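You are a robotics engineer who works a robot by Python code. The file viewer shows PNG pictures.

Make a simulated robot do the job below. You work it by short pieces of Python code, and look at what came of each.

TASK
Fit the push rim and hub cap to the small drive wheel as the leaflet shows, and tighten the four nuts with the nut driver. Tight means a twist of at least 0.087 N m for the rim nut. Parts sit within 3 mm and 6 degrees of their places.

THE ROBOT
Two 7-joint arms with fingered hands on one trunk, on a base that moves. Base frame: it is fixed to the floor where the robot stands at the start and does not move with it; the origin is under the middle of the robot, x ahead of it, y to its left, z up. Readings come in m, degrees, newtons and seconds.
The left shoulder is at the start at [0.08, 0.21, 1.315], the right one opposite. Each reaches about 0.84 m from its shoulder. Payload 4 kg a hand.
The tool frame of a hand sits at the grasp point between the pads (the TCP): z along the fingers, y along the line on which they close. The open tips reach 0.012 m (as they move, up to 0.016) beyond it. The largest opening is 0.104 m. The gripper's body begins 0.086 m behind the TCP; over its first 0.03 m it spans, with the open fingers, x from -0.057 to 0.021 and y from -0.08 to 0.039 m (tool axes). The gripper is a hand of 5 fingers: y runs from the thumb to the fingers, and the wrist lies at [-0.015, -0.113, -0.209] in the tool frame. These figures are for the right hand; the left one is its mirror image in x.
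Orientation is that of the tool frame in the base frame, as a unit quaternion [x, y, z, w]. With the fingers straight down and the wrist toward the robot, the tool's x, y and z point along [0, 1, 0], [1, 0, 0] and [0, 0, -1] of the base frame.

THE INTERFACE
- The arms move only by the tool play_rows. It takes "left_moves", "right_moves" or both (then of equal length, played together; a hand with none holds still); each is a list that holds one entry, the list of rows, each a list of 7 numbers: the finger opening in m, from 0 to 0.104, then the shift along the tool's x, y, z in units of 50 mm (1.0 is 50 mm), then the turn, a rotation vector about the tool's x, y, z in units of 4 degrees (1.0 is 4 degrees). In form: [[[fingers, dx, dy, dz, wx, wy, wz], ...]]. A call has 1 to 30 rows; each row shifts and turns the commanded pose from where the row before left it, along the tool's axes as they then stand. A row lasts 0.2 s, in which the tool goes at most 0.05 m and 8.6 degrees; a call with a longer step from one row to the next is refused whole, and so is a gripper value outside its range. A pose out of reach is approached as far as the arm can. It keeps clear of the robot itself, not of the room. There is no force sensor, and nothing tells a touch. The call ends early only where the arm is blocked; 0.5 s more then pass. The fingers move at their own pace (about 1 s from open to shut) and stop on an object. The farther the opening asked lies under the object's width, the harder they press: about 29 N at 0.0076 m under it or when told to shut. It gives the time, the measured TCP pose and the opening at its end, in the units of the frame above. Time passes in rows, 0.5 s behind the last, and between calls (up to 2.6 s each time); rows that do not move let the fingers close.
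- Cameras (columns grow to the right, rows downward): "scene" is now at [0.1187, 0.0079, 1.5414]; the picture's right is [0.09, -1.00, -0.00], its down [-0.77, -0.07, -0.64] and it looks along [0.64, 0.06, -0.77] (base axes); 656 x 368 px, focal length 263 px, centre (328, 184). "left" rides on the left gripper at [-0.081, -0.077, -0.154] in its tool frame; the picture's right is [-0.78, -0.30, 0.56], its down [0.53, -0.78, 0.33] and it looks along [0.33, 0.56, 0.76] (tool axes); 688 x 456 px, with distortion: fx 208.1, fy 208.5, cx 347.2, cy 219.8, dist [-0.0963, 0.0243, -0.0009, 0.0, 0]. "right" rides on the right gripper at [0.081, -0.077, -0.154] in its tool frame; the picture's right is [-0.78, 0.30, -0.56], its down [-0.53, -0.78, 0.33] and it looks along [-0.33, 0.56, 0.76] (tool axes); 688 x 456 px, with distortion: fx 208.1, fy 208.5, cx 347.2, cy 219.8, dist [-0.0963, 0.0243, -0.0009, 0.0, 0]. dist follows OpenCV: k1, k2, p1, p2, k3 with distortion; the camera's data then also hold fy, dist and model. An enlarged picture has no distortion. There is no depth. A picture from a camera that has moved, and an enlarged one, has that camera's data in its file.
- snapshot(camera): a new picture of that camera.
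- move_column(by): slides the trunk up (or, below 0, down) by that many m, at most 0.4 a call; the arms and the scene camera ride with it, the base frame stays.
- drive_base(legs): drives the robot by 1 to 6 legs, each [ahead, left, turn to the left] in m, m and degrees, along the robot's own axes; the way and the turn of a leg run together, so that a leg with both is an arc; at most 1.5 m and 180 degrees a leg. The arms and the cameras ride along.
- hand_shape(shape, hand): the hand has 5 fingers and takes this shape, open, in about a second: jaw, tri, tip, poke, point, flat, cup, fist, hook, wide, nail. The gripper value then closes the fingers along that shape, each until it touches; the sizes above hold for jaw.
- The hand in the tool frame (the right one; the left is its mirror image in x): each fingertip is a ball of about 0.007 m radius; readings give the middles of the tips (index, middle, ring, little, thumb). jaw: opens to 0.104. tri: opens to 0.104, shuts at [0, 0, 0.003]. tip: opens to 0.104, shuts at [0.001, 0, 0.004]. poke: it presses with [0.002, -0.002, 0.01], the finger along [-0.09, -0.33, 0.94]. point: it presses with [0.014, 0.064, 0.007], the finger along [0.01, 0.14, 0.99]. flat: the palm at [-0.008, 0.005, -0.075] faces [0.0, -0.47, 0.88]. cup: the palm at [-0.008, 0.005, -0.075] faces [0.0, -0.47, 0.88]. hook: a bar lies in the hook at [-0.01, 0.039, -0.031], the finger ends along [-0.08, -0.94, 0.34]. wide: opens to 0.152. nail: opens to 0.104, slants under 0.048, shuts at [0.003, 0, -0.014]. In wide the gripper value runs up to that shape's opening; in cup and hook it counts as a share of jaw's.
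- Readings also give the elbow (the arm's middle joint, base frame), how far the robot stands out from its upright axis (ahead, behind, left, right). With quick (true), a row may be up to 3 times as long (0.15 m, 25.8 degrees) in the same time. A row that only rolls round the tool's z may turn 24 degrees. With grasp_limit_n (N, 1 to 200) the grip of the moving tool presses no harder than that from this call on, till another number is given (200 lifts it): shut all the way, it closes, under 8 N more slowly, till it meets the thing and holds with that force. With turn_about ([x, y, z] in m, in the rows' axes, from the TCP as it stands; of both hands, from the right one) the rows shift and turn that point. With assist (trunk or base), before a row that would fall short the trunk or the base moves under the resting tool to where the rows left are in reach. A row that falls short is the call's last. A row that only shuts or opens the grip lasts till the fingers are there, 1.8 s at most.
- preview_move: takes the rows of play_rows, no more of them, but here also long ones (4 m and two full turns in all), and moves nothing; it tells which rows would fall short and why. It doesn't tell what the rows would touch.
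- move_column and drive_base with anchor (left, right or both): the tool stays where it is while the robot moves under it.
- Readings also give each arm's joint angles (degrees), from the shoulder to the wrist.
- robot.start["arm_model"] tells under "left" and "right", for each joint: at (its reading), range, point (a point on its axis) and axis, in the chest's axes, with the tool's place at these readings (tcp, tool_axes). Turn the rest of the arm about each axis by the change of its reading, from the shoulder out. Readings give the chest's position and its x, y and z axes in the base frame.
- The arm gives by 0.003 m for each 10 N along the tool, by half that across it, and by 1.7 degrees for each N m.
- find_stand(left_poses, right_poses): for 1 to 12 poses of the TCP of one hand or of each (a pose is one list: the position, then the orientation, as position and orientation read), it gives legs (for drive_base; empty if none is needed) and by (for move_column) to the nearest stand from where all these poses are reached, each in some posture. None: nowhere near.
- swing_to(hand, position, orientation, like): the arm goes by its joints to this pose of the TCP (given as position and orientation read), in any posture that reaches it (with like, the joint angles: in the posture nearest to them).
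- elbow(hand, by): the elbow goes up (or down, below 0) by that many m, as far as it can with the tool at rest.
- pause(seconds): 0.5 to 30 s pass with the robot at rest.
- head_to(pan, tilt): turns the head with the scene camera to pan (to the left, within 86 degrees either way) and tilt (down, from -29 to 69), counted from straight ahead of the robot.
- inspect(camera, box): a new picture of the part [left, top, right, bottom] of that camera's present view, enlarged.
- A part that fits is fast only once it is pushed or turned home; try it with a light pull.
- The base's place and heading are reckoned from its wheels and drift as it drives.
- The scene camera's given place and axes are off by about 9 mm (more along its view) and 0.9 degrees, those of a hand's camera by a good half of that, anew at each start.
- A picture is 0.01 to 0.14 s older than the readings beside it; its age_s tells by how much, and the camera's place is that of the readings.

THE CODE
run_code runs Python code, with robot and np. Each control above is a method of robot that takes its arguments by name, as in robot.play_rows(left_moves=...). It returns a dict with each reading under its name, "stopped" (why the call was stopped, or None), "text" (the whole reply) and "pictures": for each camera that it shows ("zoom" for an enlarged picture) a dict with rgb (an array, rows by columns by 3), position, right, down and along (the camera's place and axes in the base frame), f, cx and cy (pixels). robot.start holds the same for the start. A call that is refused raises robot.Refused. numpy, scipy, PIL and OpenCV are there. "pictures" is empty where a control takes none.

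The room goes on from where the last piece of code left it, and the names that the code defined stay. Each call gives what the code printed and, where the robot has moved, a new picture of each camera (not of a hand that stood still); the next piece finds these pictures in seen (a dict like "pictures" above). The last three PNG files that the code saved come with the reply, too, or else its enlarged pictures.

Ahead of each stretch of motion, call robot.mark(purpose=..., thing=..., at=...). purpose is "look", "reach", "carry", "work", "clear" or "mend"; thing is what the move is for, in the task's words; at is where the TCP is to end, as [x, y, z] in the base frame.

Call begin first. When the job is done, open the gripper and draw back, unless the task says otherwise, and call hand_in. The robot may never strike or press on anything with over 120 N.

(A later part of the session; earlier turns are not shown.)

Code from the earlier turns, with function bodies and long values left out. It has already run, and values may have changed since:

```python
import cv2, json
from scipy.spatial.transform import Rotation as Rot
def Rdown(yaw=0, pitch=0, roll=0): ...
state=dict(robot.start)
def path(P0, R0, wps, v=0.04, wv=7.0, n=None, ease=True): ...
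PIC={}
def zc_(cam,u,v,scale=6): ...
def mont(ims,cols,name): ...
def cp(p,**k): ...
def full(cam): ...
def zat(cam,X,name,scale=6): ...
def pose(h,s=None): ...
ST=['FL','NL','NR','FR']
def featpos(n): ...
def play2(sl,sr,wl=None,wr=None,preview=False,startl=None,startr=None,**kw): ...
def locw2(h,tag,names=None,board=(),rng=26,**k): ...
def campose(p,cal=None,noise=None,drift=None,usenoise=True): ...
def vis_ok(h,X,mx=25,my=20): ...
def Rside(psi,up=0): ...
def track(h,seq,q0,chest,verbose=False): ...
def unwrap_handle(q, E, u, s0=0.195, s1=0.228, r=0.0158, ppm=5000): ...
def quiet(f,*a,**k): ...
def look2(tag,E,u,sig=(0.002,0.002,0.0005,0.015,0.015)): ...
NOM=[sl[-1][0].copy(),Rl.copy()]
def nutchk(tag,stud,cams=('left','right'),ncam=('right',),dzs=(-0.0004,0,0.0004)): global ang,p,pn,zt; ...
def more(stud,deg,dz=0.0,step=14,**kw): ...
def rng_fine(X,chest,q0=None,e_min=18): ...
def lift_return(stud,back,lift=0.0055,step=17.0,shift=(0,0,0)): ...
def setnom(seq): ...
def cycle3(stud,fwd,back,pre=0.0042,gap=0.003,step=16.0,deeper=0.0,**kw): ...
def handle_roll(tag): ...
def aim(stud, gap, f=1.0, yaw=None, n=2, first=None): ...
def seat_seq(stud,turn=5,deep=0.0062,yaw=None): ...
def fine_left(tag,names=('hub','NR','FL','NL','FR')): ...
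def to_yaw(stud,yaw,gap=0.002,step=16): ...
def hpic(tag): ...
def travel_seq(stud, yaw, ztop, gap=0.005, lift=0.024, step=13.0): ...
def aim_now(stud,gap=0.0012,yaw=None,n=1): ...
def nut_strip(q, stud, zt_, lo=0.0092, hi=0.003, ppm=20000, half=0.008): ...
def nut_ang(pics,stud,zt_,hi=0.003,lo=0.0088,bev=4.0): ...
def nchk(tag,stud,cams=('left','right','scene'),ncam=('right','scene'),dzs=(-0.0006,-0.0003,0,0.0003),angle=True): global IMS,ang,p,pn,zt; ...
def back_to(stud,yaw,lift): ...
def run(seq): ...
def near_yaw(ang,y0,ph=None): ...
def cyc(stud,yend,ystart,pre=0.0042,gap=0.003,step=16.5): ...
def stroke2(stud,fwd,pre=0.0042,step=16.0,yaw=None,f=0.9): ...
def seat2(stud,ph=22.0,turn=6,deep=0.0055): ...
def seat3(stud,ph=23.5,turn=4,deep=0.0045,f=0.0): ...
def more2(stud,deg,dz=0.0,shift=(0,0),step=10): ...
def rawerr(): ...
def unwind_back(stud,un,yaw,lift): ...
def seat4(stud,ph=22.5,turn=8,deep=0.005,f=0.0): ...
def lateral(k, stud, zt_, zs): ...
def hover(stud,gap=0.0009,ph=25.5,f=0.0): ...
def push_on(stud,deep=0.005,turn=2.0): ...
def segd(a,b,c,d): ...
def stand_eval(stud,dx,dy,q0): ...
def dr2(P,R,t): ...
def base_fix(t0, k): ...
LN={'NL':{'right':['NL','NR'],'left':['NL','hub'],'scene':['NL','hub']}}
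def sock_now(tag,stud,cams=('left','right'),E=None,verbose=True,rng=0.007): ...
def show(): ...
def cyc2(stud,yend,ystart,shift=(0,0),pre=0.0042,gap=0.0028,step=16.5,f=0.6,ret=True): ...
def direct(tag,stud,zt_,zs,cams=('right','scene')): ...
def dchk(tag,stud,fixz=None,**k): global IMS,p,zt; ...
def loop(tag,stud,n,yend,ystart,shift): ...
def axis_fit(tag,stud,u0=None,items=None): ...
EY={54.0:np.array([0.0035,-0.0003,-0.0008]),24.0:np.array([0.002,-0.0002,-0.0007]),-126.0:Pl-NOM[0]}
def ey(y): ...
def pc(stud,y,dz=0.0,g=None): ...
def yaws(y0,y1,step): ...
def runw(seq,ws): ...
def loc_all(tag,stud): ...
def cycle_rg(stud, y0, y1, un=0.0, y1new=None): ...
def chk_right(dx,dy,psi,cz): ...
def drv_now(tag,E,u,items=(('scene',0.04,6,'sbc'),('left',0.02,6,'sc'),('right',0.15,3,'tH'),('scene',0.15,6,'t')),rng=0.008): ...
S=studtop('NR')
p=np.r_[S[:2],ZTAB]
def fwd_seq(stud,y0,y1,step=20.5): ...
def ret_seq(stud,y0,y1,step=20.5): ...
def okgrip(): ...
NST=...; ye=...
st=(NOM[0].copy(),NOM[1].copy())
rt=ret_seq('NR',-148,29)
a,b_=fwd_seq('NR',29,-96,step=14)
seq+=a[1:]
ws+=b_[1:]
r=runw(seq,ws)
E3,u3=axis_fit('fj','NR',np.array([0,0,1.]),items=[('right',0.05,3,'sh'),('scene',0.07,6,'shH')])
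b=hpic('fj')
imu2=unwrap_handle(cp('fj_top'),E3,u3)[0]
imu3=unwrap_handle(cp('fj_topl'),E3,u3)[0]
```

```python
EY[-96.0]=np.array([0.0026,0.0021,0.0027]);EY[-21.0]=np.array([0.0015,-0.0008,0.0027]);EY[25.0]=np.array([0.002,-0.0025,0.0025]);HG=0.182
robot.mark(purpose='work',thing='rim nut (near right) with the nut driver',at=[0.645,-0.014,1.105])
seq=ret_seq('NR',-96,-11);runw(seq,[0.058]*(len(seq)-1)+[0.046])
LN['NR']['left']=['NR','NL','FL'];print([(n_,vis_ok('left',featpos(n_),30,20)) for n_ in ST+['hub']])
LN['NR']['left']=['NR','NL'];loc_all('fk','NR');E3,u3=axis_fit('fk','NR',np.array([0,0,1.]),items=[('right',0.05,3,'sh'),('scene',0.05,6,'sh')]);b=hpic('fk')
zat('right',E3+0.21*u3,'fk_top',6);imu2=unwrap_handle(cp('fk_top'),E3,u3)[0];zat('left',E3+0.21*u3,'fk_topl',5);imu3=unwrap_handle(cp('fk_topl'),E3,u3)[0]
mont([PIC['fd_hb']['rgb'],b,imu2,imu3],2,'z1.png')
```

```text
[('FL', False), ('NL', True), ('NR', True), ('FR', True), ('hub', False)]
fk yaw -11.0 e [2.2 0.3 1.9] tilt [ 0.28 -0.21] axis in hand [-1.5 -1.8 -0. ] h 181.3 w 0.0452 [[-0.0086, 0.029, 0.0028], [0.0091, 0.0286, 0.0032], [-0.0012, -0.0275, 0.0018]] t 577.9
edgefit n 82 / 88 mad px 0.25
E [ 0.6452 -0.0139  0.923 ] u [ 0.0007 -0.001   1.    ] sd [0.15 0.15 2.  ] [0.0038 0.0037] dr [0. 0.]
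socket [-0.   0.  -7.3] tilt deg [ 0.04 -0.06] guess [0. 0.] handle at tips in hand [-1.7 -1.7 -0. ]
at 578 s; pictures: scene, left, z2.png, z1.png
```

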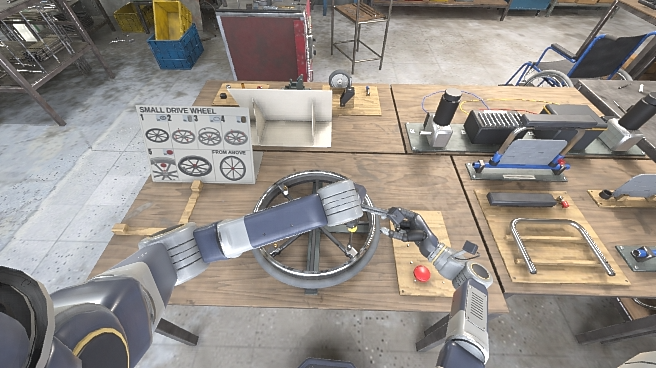

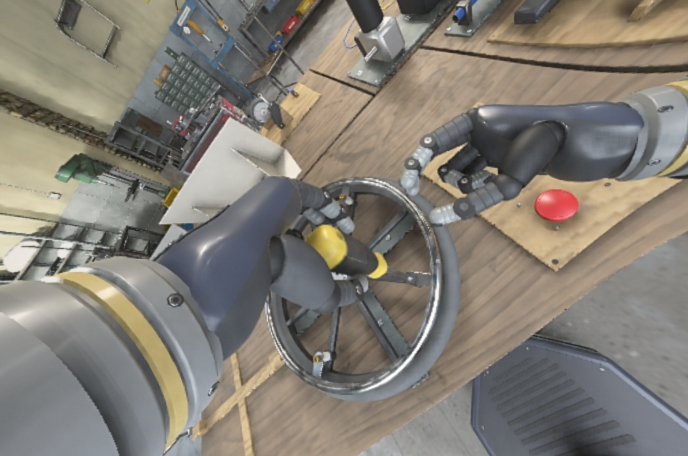

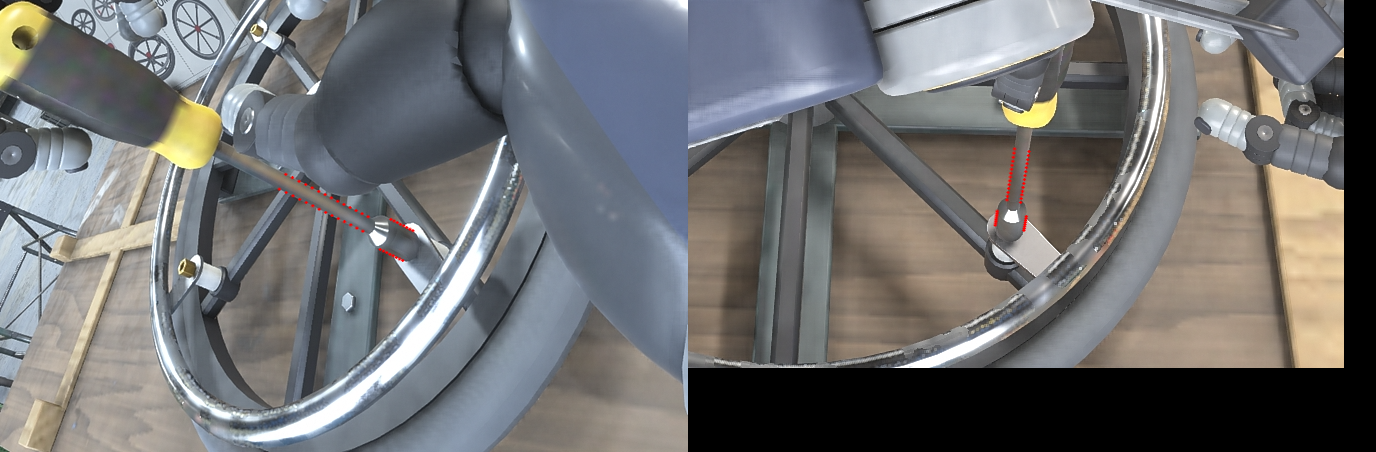

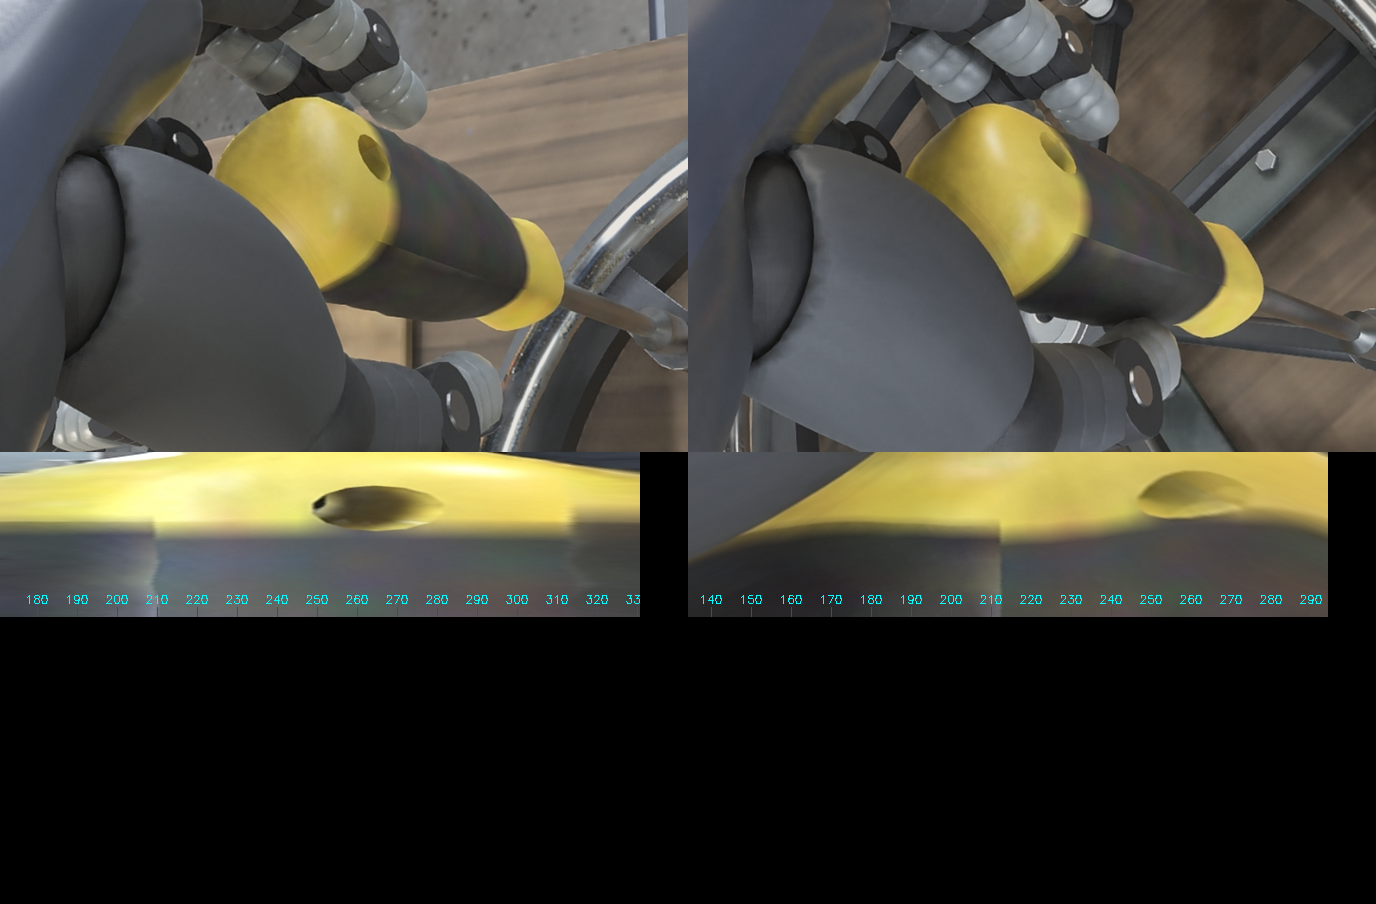

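```python
import inspect as _i
print({k:v for k,v in state.items() if k!='text'})
from PIL import Image
for c in ('scene','left','right'):
    Image.fromarray(full(c)['rgb']).save(f'c_{c}.png')
```

```text
{'stopped': None, 't': 577.9, 'left_position': [0.6483, -0.0143, 1.1059], 'left_orientation': [0.773, 0.634, 0.002, 0.002], 'left_width': 0.0452, 'left_shape': 'tri', 'left_fingertips': [[-0.0086, 0.029, 0.0028], [0.0091, 0.0286, 0.0032], [0.0246, -0.0074, -0.0562], [0.0357, -0.0079, -0.0634], [-0.0012, -0.0275, 0.0018]], 'left_joint angles': [15.9, 44.7, -80.2, 94.0, 12.9, -79.7, 58.6], 'left_elbow': [0.4448, 0.3064, 1.2492], 'right_position': [0.654, -0.1011, 1.0781], 'right_orientation': [0.523, 0.478, 0.519, -0.478], 'right_width': 0.0285, 'right_shape': 'tri', 'right_fingertips': [[0.0089, 0.022, 0.0035], [-0.0078, 0.0234, 0.0042], [-0.0258, -0.0069, -0.0552], [-0.0368, -0.0077, -0.062], [0.0006, -0.0229, 0.0034]], 'right_joint angles': [-26.3, 7.4, 57.3, 62.2, 88.8, -77.1, -24.4], 'right_elbow': [0.2691, -0.1648, 1.1664], 'trunk travel left (down, up)': [-0.839, 0.001], 'robot x, y, heading': [0.1737, 0.0156, 0.1], 'stands out': [0.542, 0.27, 0.351, 0.375], 'chest position': [0.1773, 0.0138, 1.4655], 'chest axes': [[1.0, 0.0037, -0.0023], [-0.0037, 1.0, 0.0005], [0.0023, -0.0005, 1.0]], 'head pan, tilt': [5.4, 50.2], 'pictures': {'scene': {'position': array([0.1187, 0.0079, 1.5414]), 'right': array([ 0.094 , -0.9956, -0.0003]), 'down': array([-0.7668, -0.0722, -0.6378]), 'along': array([ 0.635 ,  0.0601, -0.7702]), 'f': 263.0, 'cx': 328.0, 'cy': 184.0, 'age_s': 0.047, 'rgb': array([[[ 80,  77,  73],
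        [ 70,  67,  64],
        [ 68,  64,  63],
        ...,
        [159, 172, 211],
        [144, 169, 223],
        [135, 171, 237]],

       [[ 80,  77,  74],
        [ 77,  73,  71],
        [ 73,  69,  68],
        ...,
        [ 98, 124, 176],
        [ 86, 117, 175],
        [ 85, 121, 184]],

       [[ 75,  73,  69],
        [ 55,  53,  50],
        [ 72,  69,  67],
        ...,
        [ 55,  80, 127],
        [ 47,  72, 117],
        [ 52,  77, 119]],

       ...,

       [[ 80,  85, 102],
        [ 81,  85, 102],
        [ 80,  85, 102],
        ...,
        [136, 132, 128],
        [135, 132, 128],
        [135, 133, 129]],

       [[ 79,  84, 101],
        [ 80,  84, 101],
        [ 79,  83, 100],
        ...,
        [174, 169, 163],
        [142, 137, 132],
        [135, 131, 126]],

       [[ 79,  83, 100],
        [ 80,  84, 101],
        [ 79,  83, 100],
        ...,
        [183, 178, 169],
        [186, 180, 172],
        [188, 181, 173]]], shape=(368, 656, 3), dtype=uint8)}, 'right': {'position': array([ 0.3639, -0.1316,  1.256 ]), 'right': array([ 0.2952, -0.7768,  0.5563]), 'down': array([-0.7776, -0.5336, -0.3325]), 'along': array([ 0.5551, -0.3344, -0.7616]), 'f': 208.1, 'cx': 347.2, 'cy': 219.8, 'fy': 208.5, 'dist': array([-0.0963,  0.0243, -0.0009,  0.    ,  0.    ]), 'model': 'radial', 'age_s': 0.041, 'rgb': array([[[152, 162, 178],
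        [155, 169, 187],
        [154, 170, 190],
        ...,
        [ 97, 100,  91],
        [ 99, 102,  93],
        [ 98, 102,  93]],

       [[147, 158, 172],
        [158, 172, 189],
        [155, 171, 191],
        ...,
        [ 95,  99,  90],
        [ 97, 101,  91],
        [ 98, 102,  91]],

       [[145, 155, 166],
        [155, 169, 184],
        [155, 171, 190],
        ...,
        [ 97, 100,  91],
        [ 95,  99,  88],
        [ 99, 103,  92]],

       ...,

       [[ 71,  77,  89],
        [ 70,  76,  87],
        [ 69,  74,  85],
        ...,
        [ 73,  80,  87],
        [ 71,  77,  85],
        [ 72,  79,  85]],

       [[ 69,  75,  86],
        [ 70,  76,  87],
        [ 67,  73,  84],
        ...,
        [ 72,  78,  86],
        [ 71,  78,  85],
        [ 72,  79,  85]],

       [[ 68,  74,  85],
        [ 68,  74,  85],
        [ 66,  72,  83],
        ...,
        [ 71,  77,  85],
        [ 71,  78,  85],
        [ 70,  78,  83]]], shape=(456, 688, 3), dtype=uint8)}, 'left': {'position': array([0.5017, 0.1285, 1.2984]), 'right': array([-0.2969, -0.7753, -0.5575]), 'down': array([-0.7759,  0.5362, -0.3324]), 'along': array([ 0.5566,  0.3339, -0.7607]), 'f': 208.1, 'cx': 347.2, 'cy': 219.8, 'fy': 208.5, 'dist': array([-0.0963,  0.0243, -0.0009,  0.    ,  0.    ]), 'model': 'radial', 'age_s': 0.037, 'rgb': array([[[149, 143, 117],
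        [139, 134, 109],
        [118, 113,  90],
        ...,
        [131, 118, 104],
        [130, 118, 103],
        [129, 117, 103]],

       [[152, 146, 119],
        [151, 145, 119],
        [146, 140, 115],
        ...,
        [131, 118, 104],
        [131, 118, 104],
        [129, 116, 103]],

       [[151, 144, 117],
        [153, 147, 119],
        [153, 147, 120],
        ...,
        [131, 118, 104],
        [131, 117, 105],
        [128, 115, 102]],

       ...,

       [[130, 132, 136],
        [129, 132, 136],
        [129, 133, 136],
        ...,
        [ 92,  95, 102],
        [ 96,  99, 107],
        [ 96, 100, 109]],

       [[130, 133, 136],
        [130, 133, 136],
        [129, 133, 136],
        ...,
        [ 72,  75,  81],
        [ 75,  77,  84],
        [ 78,  81,  89]],

       [[130, 133, 136],
        [130, 134, 137],
        [131, 135, 138],
        ...,
        [ 75,  77,  82],
        [ 70,  71,  77],
        [ 66,  68,  74]]], shape=(456, 688, 3), dtype=uint8)}}, 'arm_model': {'left': {'at': [4.89, 49.55, -3.49, 92.86, 3.83, -105.19, 0.52], 'range': [[-107.0, 107.0], [-66.0, 124.0], [-147.0, 147.0], [2.0, 147.0], [-164.0, 164.0], [-115.0, 115.0], [-172.0, 172.0]], 'point': [[0.0763, 0.21, 0.0703], [0.0765, 0.21, 0.0003], [0.1449, 0.2158, -0.0579], [0.2915, 0.2296, -0.209], [0.3342, 0.2275, -0.1207], [0.4586, 0.2257, 0.041], [0.5009, 0.2257, -0.0147]], 'axis': [[-0.0027, 0.0, 1.0], [0.0852, -0.9964, 0.0002], [-0.7599, -0.0648, 0.6468], [0.0459, -0.9979, -0.0461], [-0.6096, 0.0086, -0.7927], [-0.0071, -1.0, -0.0054], [-0.6053, 0.0, 0.796]], 'slides': [False, False, False, False, False, False, False], 'tcp': [0.5729, 0.2107, -0.1677], 'tool_axes': [[-0.0001, 1.0, -0.0001], [1.0, 0.0001, 0.0043], [0.0043, -0.0001, -1.0]]}, 'right': {'at':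 [10.6, 27.4, -7.03, 124.24, 5.7, -114.21, 0.83], 'range': [[-107.0, 107.0], [-66.0, 124.0], [-147.0, 147.0], [2.0, 147.0], [-164.0, 164.0], [-115.0, 115.0], [-172.0, 172.0]], 'point': [[0.0763, -0.21, 0.0703], [0.0765, -0.21, 0.0003], [0.1174, -0.2176, -0.0795], [0.1952, -0.2346, -0.2749], [0.2235, -0.2314, -0.181], [0.321, -0.2287, -0.0019], [0.3634, -0.2287, -0.0576]], 'axis': [[0.0027, 0.0, -1.0], [-0.1839, -0.9829, -0.0005], [0.4547, -0.0847, -0.8866], [-0.0758, -0.9955, 0.0562], [0.4778, 0.0132, 0.8784], [0.0115, -0.9999, 0.0087], [0.6053, 0.0, -0.796]], 'slides': [False, False, False, False, False, False, False], 'tcp': [0.4354, -0.2137, -0.2106], 'tool_axes': [[0.0, 1.0, 0.0], [1.0, 0.0, 0.0043], [0.0043, 0.0, -1.0]]}}, "left joints allow a turn about the tool's z of": [200.0, -130.0], "right joints allow a turn about the tool's z of": [100.0, -10.0]}
at 578 s; pictures: c_scene.png, c_left.png, c_right.png
```

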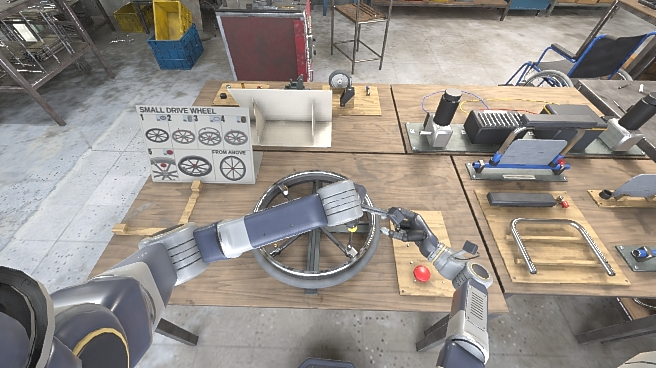

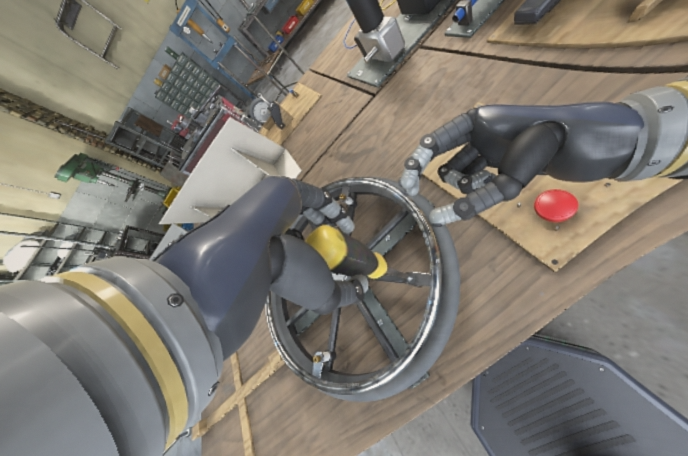

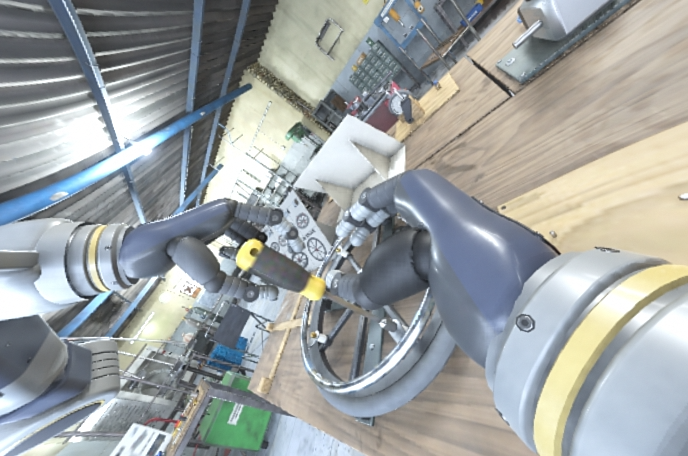

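```python
print(pose('left'),pose('right'),pc('NR',-11),pc('NR',-5), p, S)
```

```text
(array([ 0.6473, -0.0127,  1.1043]), array([[ 0.1915,  0.9815,  0.0049],
       [ 0.9815, -0.1915, -0.0036],
       [-0.0026,  0.0055, -1.    ]])) (array([ 0.6547, -0.0994,  1.0776]), array([[ 0.0033,  0.9962,  0.087 ],
       [ 0.0047, -0.0871,  0.9962],
       [ 1.    , -0.0029, -0.0049]])) (array([ 0.6451, -0.013 ,  1.1023]), array([[ 0.1908,  0.9816,  0.    ],
       [ 0.9816, -0.1908,  0.    ],
       [ 0.    ,  0.    , -1.    ]])) (array([ 0.6451, -0.0126,  1.1024]), array([[ 0.0872,  0.9962,  0.    ],
       [ 0.9962, -0.0872,  0.    ],
       [ 0.    ,  0.    , -1.    ]])) [ 0.6453 -0.0139  0.923 ] [ 0.6453 -0.0139  0.9303]
at 578 s; pictures: none, as the robot has not moved
```

```python
EY[-21.0]=np.array([0.0022,0.0006,0.0023]);EY[-5.0]=np.array([0.0023,0.0008,0.0022])
robot.mark(purpose='reach',thing='nut driver',at=[float(x) for x in pc('NR',-4)[0]])
r=runw([pc('NR',-4)],[0.042])
loc_all('nr_f0','NR')
mont([hpic('nr_f0'),PIC['nr_f0_hR']['rgb']],2,'z1.png')
```

```text
nr_f0 yaw -3.9 e [2.6 1.2 0.4] tilt [ 0.1  -0.11] axis in hand [-0.6 -1.8 -0. ] h 180.1 w 0.0432 [[-0.0092, 0.0279, 0.0036], [0.0087, 0.0286, 0.0045], [0.0001, -0.0293, 0.0026]] t 578.8
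at 579 s; pictures: scene, left, z1.png
```

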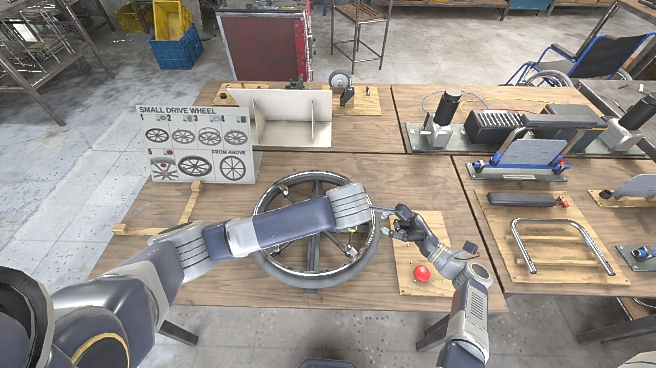

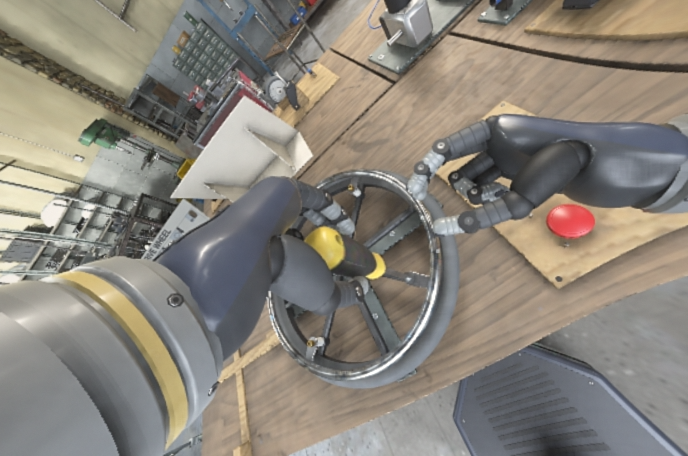

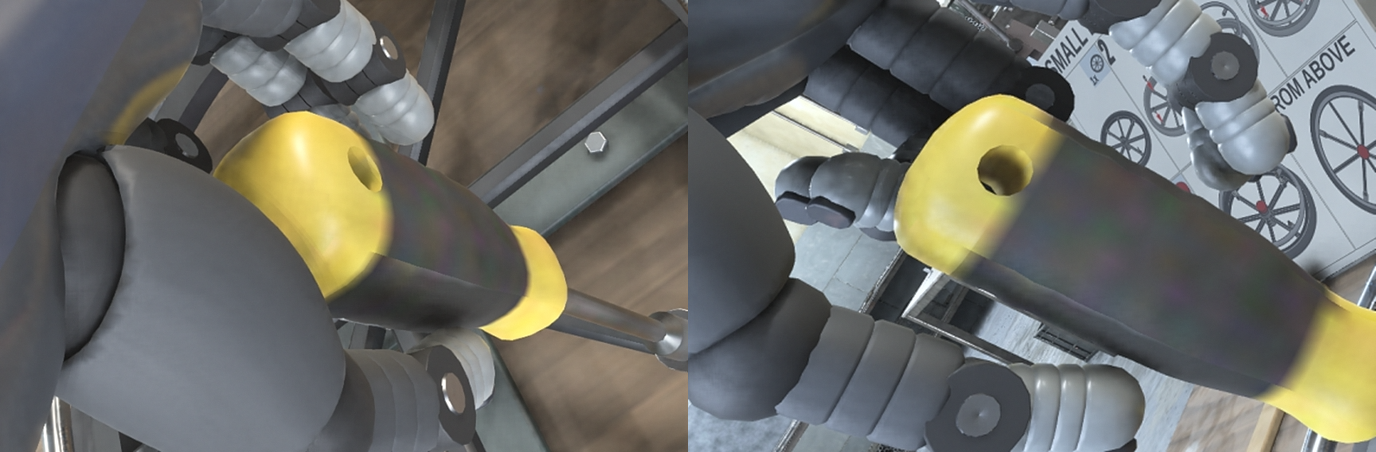

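```python
robot.mark(purpose='work',thing='near right rim nut',at=[float(x) for x in pc('NR',-44)[0]])
a,b=fwd_seq('NR',-4,-44,step=14)
r=runw(a[1:],b[1:])
loc_all('nr_f1','NR')
mont([hpic('nr_f1'),PIC['nr_f1_hR']['rgb']],2,'z1.png')
```

```text
nr_f1 yaw -43.2 e [2.  2.  0.7] tilt [0.33 0.27] axis in hand [-0.4 -0.6 -0. ] h 181.1 w 0.0241 [[-0.0081, 0.0192, 0.0035], [0.0104, 0.0151, 0.0032], [-0.0083, -0.0216, 0.003]] t 581.1
at 581 s; pictures: scene, left, z1.png
```

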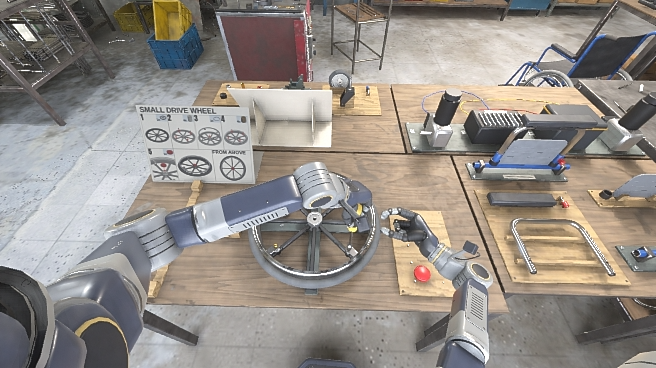

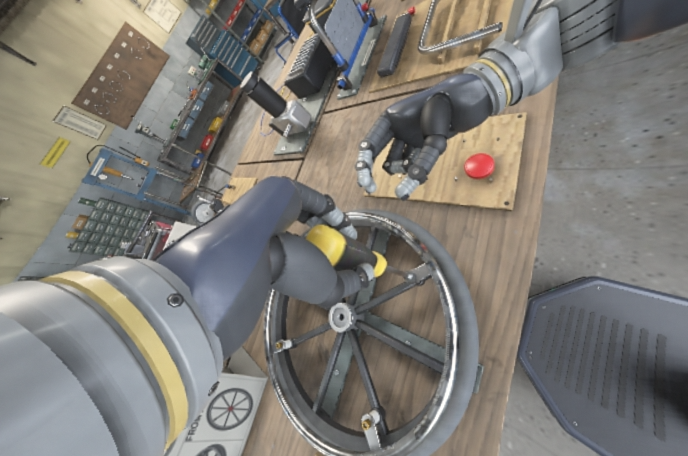

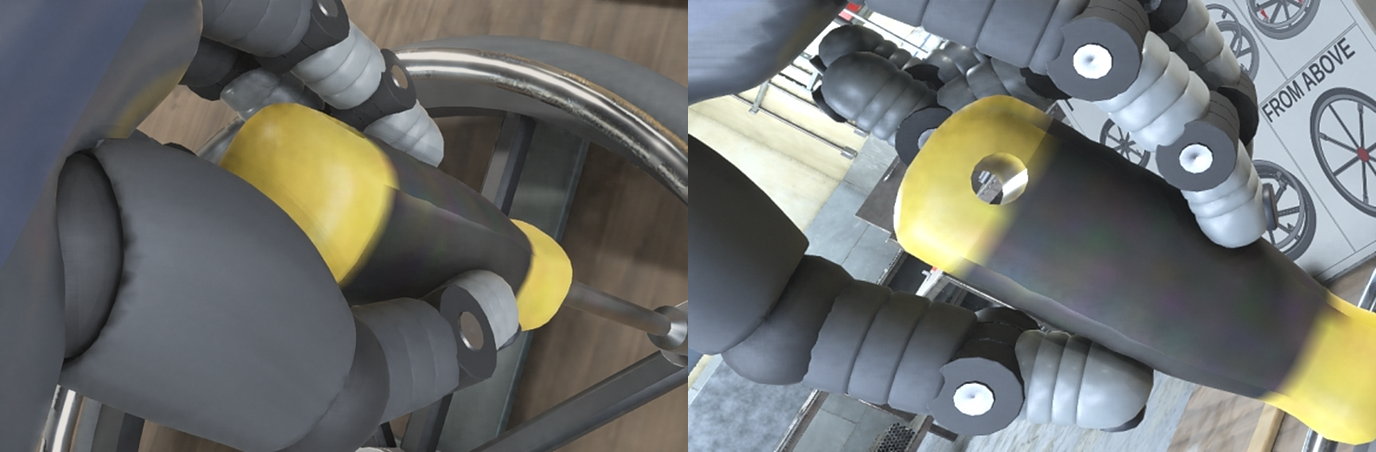

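```python
c=cp(PIC['nr_f1_hR']);print(c if not isinstance(c,dict) else {k:v for k,v in c.items() if k!='rgb'})
C=campose(PIC['nr_f1_hR'])[0];print(C,np.degrees(np.arctan2(*(C-p)[[1,0]]))%360)
print(state['left_joint angles'],state['left_orientation'])
```

```text
{'position': array([ 0.5646, -0.2404,  1.153 ]), 'right': array([ 0.2484, -0.5795, -0.7762]), 'down': array([-0.745 ,  0.3978, -0.5355]), 'along': array([ 0.6191,  0.7113, -0.3329]), 'f': 1164.8, 'cx': 845.2, 'cy': -12.8, 'age_s': 0.034, 'cam': 'right', 'tcp': (array([ 0.6543, -0.0991,  1.0776]), array([[ 0.0007,  0.9962,  0.087 ],
       [ 0.0045, -0.087 ,  0.9962],
       [ 1.    , -0.0003, -0.0046]])), 't': 581.1}
[ 0.5646 -0.2404  1.153 ] 250.4014244426366
[25.6, 51.4, -86.1, 93.0, 36.6, -60.6, 24.0] [0.918, 0.396, 0.005, 0.0]
at 581 s; pictures: none, as the robot has not moved
```

```python
ims=[]
for k in ('nr_f0_hR','nr_f1_hR'):
    im,raw,az,s=unwrap_handle(cp(PIC[k]),p,np.array([0,0,1.]));ims.append(im)
    Image.fromarray(PIC[k]['rgb']).save(k+'.png')
mont(ims,1,'z2.png')
print([k for k in PIC if k.endswith('_hR')])
```

```text
['cp_hR', 'cq_hR', 'da_hR', 'db_hR', 'dc_hR', 'dh_hR', 'dm_hR', 'dp_hR', 'dv_hR', 'eb_hR', 'ec_hR', 'ej_hR', 'ek_hR', 'el_hR', 'em_hR', 'en_hR', 'eo_hR', 'ep_hR', 'eq_hR', 'er_hR', 'es_hR', 'ey_hR', 'fa_hR', 'fd_hR', 'fe_hR', 'ff_hR', 'fg_hR', 'fh_hR', 'fi_hR', 'fj_hR', 'fk_hR', 'nr_f0_hR', 'nr_f1_hR']
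at 581 s; pictures: nr_f0_hR.png, nr_f1_hR.png, z2.png
```

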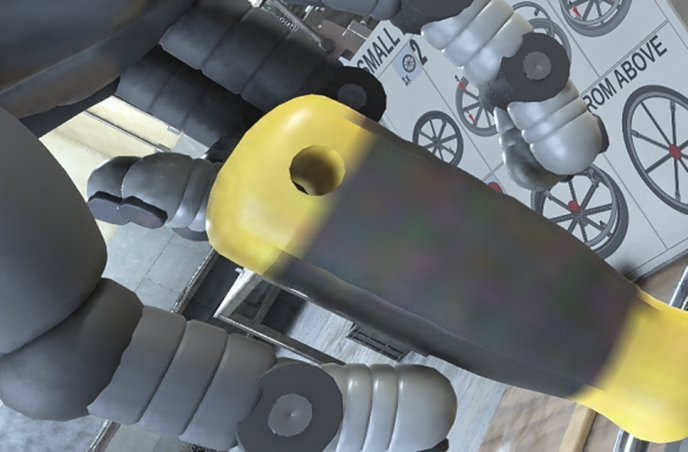

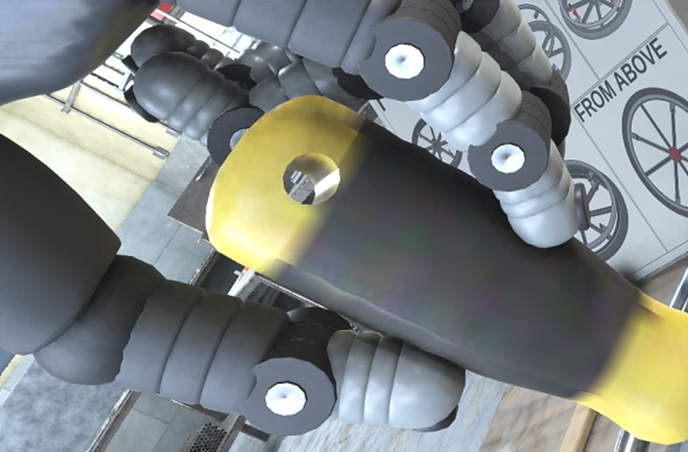

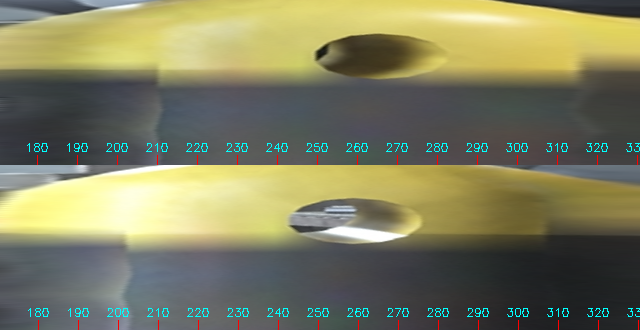

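```python
BX=[(110,170),(200,100),(300,70),(620,200),(620,390),(342,318),(480,160),(60,240)]
def refpics():return [zc_('left',u,v,6) for u,v in BX]
A0=refpics();A0b=refpics();st0={k:state[k] for k in('left_joint angles','left_orientation','left_position','left_fingertips')}
robot.mark(purpose='clear',thing='nut driver',at=[float(x) for x in NOM[0]])
r=runw([(NOM[0].copy(),NOM[1].copy())],[0.056])
A1=refpics()
print(st0);print({k:state[k] for k in st0})
def shift(a,b):
    g=lambda x:cv2.GaussianBlur(cv2.cvtColor(x['rgb'],cv2.COLOR_RGB2GRAY).astype(np.float32),(0,0),1.5)
    w=cv2.createHanningWindow(g(a).shape[::-1],cv2.CV_32F);M=np.eye(2,3,dtype=np.float32)
    s,_=cv2.phaseCorrelate(g(a),g(b),w);M[:,2]=s
    cc,M=cv2.findTransformECC(g(a),g(b),M,cv2.MOTION_EUCLIDEAN,(3,100,1e-6));c=np.array([344,226,1.]);return M@c-c[:2],cc
for a,a2,b,bx in zip(A0,A0b,A1,BX):print(bx,shift(a,a2),shift(a,b))
mont([hpic('nr_f2'),PIC['nr_f2_hR']['rgb']],2,'z1.png')
```

```text
{'left_joint angles': [25.6, 51.4, -86.1, 93.0, 36.6, -60.6, 24.0], 'left_orientation': [0.918, 0.396, 0.005, 0.0], 'left_position': [0.6476, -0.017, 1.1059], 'left_fingertips': [[-0.0081, 0.0192, 0.0035], [0.0104, 0.0151, 0.0032], [0.0249, -0.0069, -0.0655], [0.0368, -0.005, -0.0703], [-0.0083, -0.0216, 0.003]]}
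{'left_joint angles': [25.6, 51.7, -86.0, 92.9, 37.4, -60.4, 23.3], 'left_orientation': [0.92, 0.392, 0.004, -0.001], 'left_position': [0.6464, -0.0165, 1.1058], 'left_fingertips': [[-0.0091, 0.0348, 0.0035], [0.0086, 0.0347, 0.0045], [0.0249, -0.0074, -0.0563], [0.0354, -0.0081, -0.0629], [-0.0001, -0.0363, 0.0031]]}
(110, 170) (array([0.0018, 0.0029]), 0.9999636823447312) (array([-10.5481,  13.5841]), 0.9895739108924995)
(200, 100) (array([ 0.005, -0.001]), 0.999985472429506) (array([-7.6199, 12.0934]), 0.9960698765934799)
(300, 70) (array([0.0023, 0.0014]), 0.9999896458258605) (array([-7.2046, 11.49  ]), 0.9938493893210869)
(620, 200) (array([ 0.0124, -0.004 ]), 0.9992149698118601) (array([-16.7735,  -1.907 ]), 0.9537261676792997)
(620, 390) (array([0.0073, 0.0207]), 0.9999448384121631) (array([-0.6382, -5.9782]), 0.9908000875463954)
(342, 318) (array([ 0.0016, -0.0037]), 0.9999623409890478) (array([1.2253, 7.6362]), 0.8268508923947752)
(480, 160) (array([ 0.0007, -0.0077]), 0.9999831697665622) (array([-9.6277,  4.6326]), 0.990259901260566)
(60, 240) (array([-0.0032, -0.0025]), 0.9999751067881704) (array([-4.7419,  2.7507]), 0.9093587920592371)
at 583 s; pictures: scene, left, z1.png
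```

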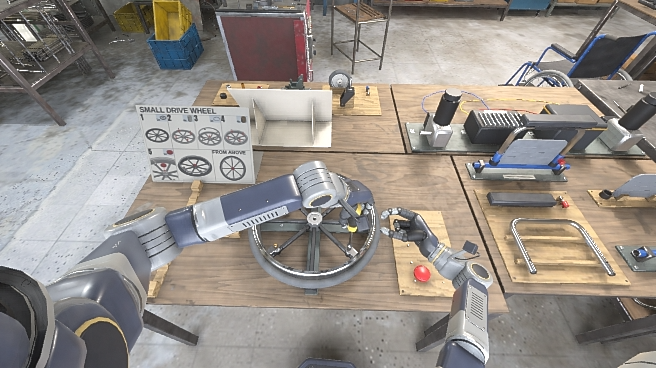

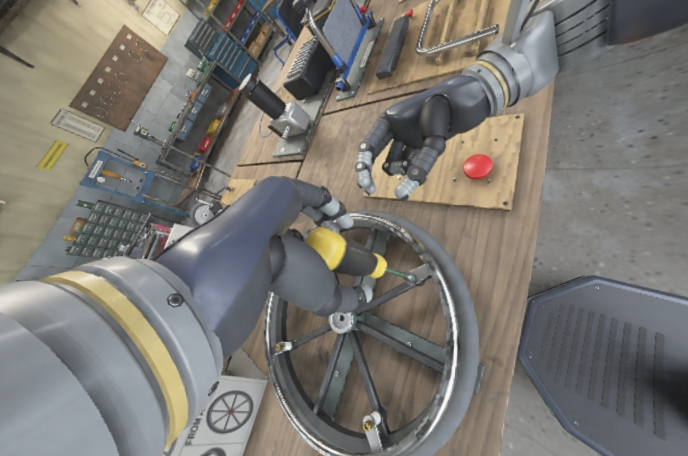

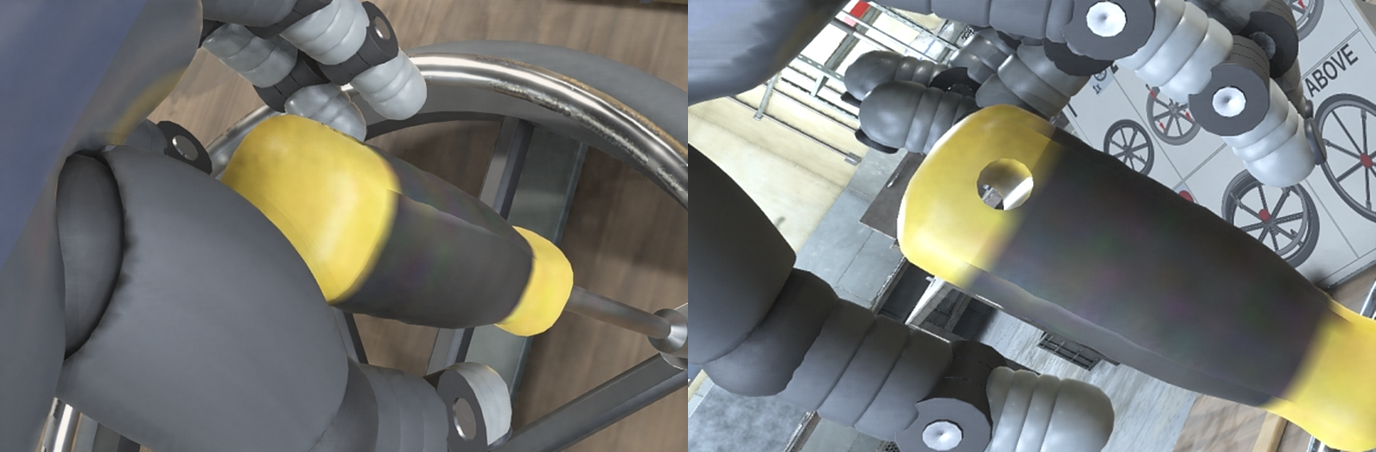

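```python
from scipy.optimize import least_squares as _ls
obs=[]
for a,b,bx in zip(A0,A1,BX):
    s,cc=shift(a,b)
    if cc<0.95:continue
    d=a['right']*(344-a['cx'])/a['f']+a['down']*(226-a['cy'])/a['f']+a['along'];d/=np.linalg.norm(d)
    zz=0.85 if bx in[(300,70),(480,160)] else 0.0
    dep=min((zz-a['position'][2])/d[2],3.0) if d[2]<0 else 3.0
    obs.append((a,d*dep,s));print(bx,d,dep)
def res(x):
    R=Rot.from_rotvec(x[:3]).as_matrix();o=[]
    for a,X,s in obs:
        Y=R.T@(X-x[3:]);o+=[a['f']*(Y@a['right'])/(Y@a['along'])+a['cx']-344-s[0],a['f']*(Y@a['down'])/(Y@a['along'])+a['cy']-226-s[1]]
    return np.r_[o,x[3:]/0.002]
f=_ls(res,np.zeros(6));print(np.degrees(f.x[:3]),f.x[3:]*1000,f.fun.round(1))
print('twist estimate N m',-np.degrees(f.x[2])/1.7)
```

```text
(110, 170) [0.9989 0.0434 0.0174] 3.0
(200, 100) [ 0.9476 -0.3071 -0.0874] 3.0
(300, 70) [ 0.7584 -0.5856 -0.2862] 1.429966672976648
(620, 200) [-0.2283 -0.4238 -0.8765] 1.4366235903107556
(620, 390) [-0.3004  0.0934 -0.9492] 1.32655118977924
(480, 160) [ 0.1545 -0.5301 -0.8337] 0.49081274994189716
[-0.0702  0.0631 -0.5398] [0.1338 0.4186 1.3639] [ 0.2  0.5  0.1 -0.3 -0.2 -0.1 -0.1 -0.4 -0.4  0.6  0.2 -0.1  0.1  0.2  0.7]
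twist estimate N m 0.31751589496541655
at 583 s; pictures: none, as the robot has not moved
```

```python
loc_all('nr_f2','NR')
E4,u4=drv_now('nr_f2',p.copy(),np.array([0,0,1.]))
print(E4,u4)
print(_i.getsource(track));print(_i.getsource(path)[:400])
```

```text
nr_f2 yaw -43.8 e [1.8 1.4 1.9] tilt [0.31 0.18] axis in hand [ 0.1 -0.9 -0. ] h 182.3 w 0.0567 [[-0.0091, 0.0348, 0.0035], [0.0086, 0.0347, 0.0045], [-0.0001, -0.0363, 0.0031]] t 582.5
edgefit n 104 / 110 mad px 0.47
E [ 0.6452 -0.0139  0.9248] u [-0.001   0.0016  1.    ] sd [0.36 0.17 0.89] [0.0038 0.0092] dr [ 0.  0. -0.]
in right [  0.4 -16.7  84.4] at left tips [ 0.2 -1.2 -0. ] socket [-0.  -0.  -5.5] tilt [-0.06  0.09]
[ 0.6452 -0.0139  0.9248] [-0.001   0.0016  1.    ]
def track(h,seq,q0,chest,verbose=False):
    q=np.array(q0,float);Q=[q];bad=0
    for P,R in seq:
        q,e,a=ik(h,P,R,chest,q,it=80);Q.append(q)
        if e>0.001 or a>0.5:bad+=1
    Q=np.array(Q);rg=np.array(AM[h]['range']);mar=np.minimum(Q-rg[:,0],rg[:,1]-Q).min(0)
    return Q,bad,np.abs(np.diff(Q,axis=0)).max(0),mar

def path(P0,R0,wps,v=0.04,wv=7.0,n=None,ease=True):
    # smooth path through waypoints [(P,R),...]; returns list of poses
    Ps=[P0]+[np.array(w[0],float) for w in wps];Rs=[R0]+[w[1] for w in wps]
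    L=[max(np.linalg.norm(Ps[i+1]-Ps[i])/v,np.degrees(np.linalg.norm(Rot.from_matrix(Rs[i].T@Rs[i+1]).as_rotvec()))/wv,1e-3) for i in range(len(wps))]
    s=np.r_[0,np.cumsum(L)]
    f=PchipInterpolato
at 583 s; pictures: z2.png
```

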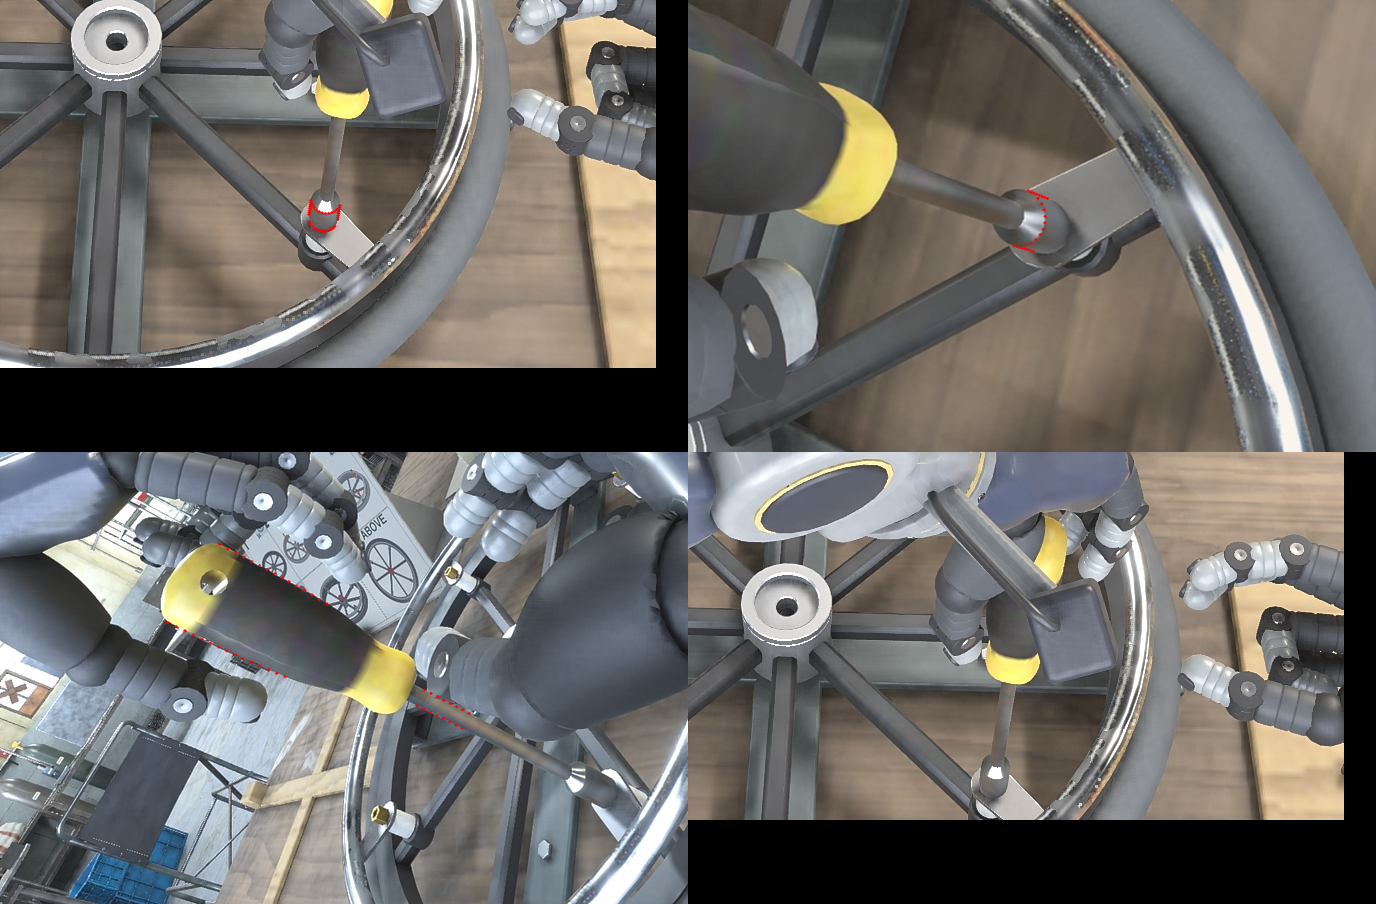

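```python
PL,RL=pose('left');PR,RR=pose('right')
psi=80;RN=Rside(psi);PN=np.array([0.6453,-0.0139,1.073])-0.0024*RN[:,2]
PARK=(np.array([0.60,0.32,1.20]),Rdown(-40))
sl=path(PL,RL,[(PL+[0,0,0.066],RL),(PL+[-0.004,0.06,0.085],RL),PARK],v=0.042)
n=len(sl);print(n)
sr=[(PR,RR)]*3+path(PR,RR,[(PN-0.045*RN[:,2],RN),(PN,RN)],n=n-3)
for a,b in zip(sl,sr):print(a[0].round(3),b[0].round(3))
wl=[0.056]*n;wr=[0.046]*n
r=play2(sl,sr,wl,wr,preview=True)
```

```text
11
[ 0.646 -0.015  1.134] [ 0.654 -0.099  1.078]
[ 0.646 -0.015  1.17 ] [ 0.654 -0.099  1.078]
[0.644 0.018 1.186] [ 0.654 -0.099  1.078]
[0.64  0.063 1.192] [ 0.65  -0.093  1.076]
[0.636 0.103 1.194] [ 0.643 -0.081  1.075]
[0.631 0.144 1.196] [ 0.638 -0.07   1.073]
[0.625 0.185 1.198] [ 0.637 -0.058  1.073]
[0.618 0.226 1.199] [ 0.638 -0.045  1.073]
[0.611 0.268 1.2  ] [ 0.639 -0.033  1.073]
[0.604 0.301 1.2  ] [ 0.642 -0.022  1.073]
[0.6  0.32 1.2 ] [ 0.645 -0.016  1.073]
every row is in reach
left fingertips at the last pose, as now bent (base frame): [[0.624, 0.289, 1.197], [0.636, 0.303, 1.196], [0.614, 0.342, 1.256], [0.621, 0.351, 1.263], [0.576, 0.342, 1.198]]
right fingertips at the last pose, as now bent (base frame): [[0.667, -0.019, 1.081], [0.668, -0.019, 1.064], [0.628, -0.072, 1.047], [0.626, -0.079, 1.035], [0.623, -0.012, 1.072]]
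at 583 s; pictures: scene
```

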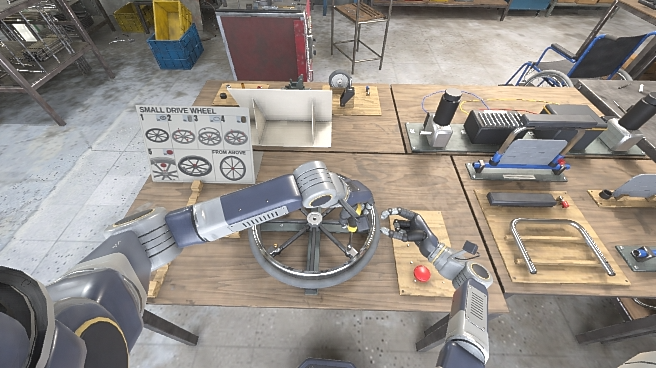

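```python
sl=path(PL,RL,[(PL+[0,0,0.078],RL),(PL+[-0.003,0.04,0.093],RL),PARK],v=0.042)
n=len(sl)
sr=[(PR,RR)]*3+path(PR,RR,[(PN-0.045*RN[:,2],RN),(PN,RN)],n=n-3)
print([a[0].round(3) for a in sl[:5]])
robot.mark(purpose='reach',thing='nut driver',at=[float(x) for x in PN])
r=play2(sl,sr,[0.056]*n,[0.046]*n)
for c in ('right','scene'):
    names=[n_ for n_ in LN['NR'][c] if n_=='NR' or vis_ok(c,featpos(n_),45,25)]
    print(c,names)
    quiet(locw2,c,'gb0',names,**({'right':dict(rng=14,sp=0.0012,sr=0.1),'scene':{}}[c]))
PR,RR=pose('right');print(PR,RR.T@(np.r_[p[:2],PR[2]]-PR)*1000)
mont([zat('right',p+[0,0,0.15],'gb0_a',3)['rgb'],zat('scene',p+[0,0,0.15],'gb0_b',6)['rgb']],2,'z1.png')
```

```text
[array([ 0.646, -0.015,  1.136]), array([ 0.646, -0.015,  1.176]), array([0.644, 0.012, 1.197]), array([0.64 , 0.055, 1.199]), array([0.635, 0.096, 1.199])]
left [0.6038 0.32   1.2013] err [ 3.8 -0.   1.3] [-0.46  0.14 -0.43] w 0.0569
right [ 0.6461 -0.018   1.0735] err [ 1.2 -1.7  0.5] [-0.08 -0.09 -0.03] w 0.0437
t 585.8 rows 11
right ['NR', 'NL']
scene ['NR', 'hub', 'NL']
[ 0.6455 -0.0177  1.0735] [ 0.0061 -0.8637  3.7407]
at 586 s; pictures: scene, right, left, z1.png
```

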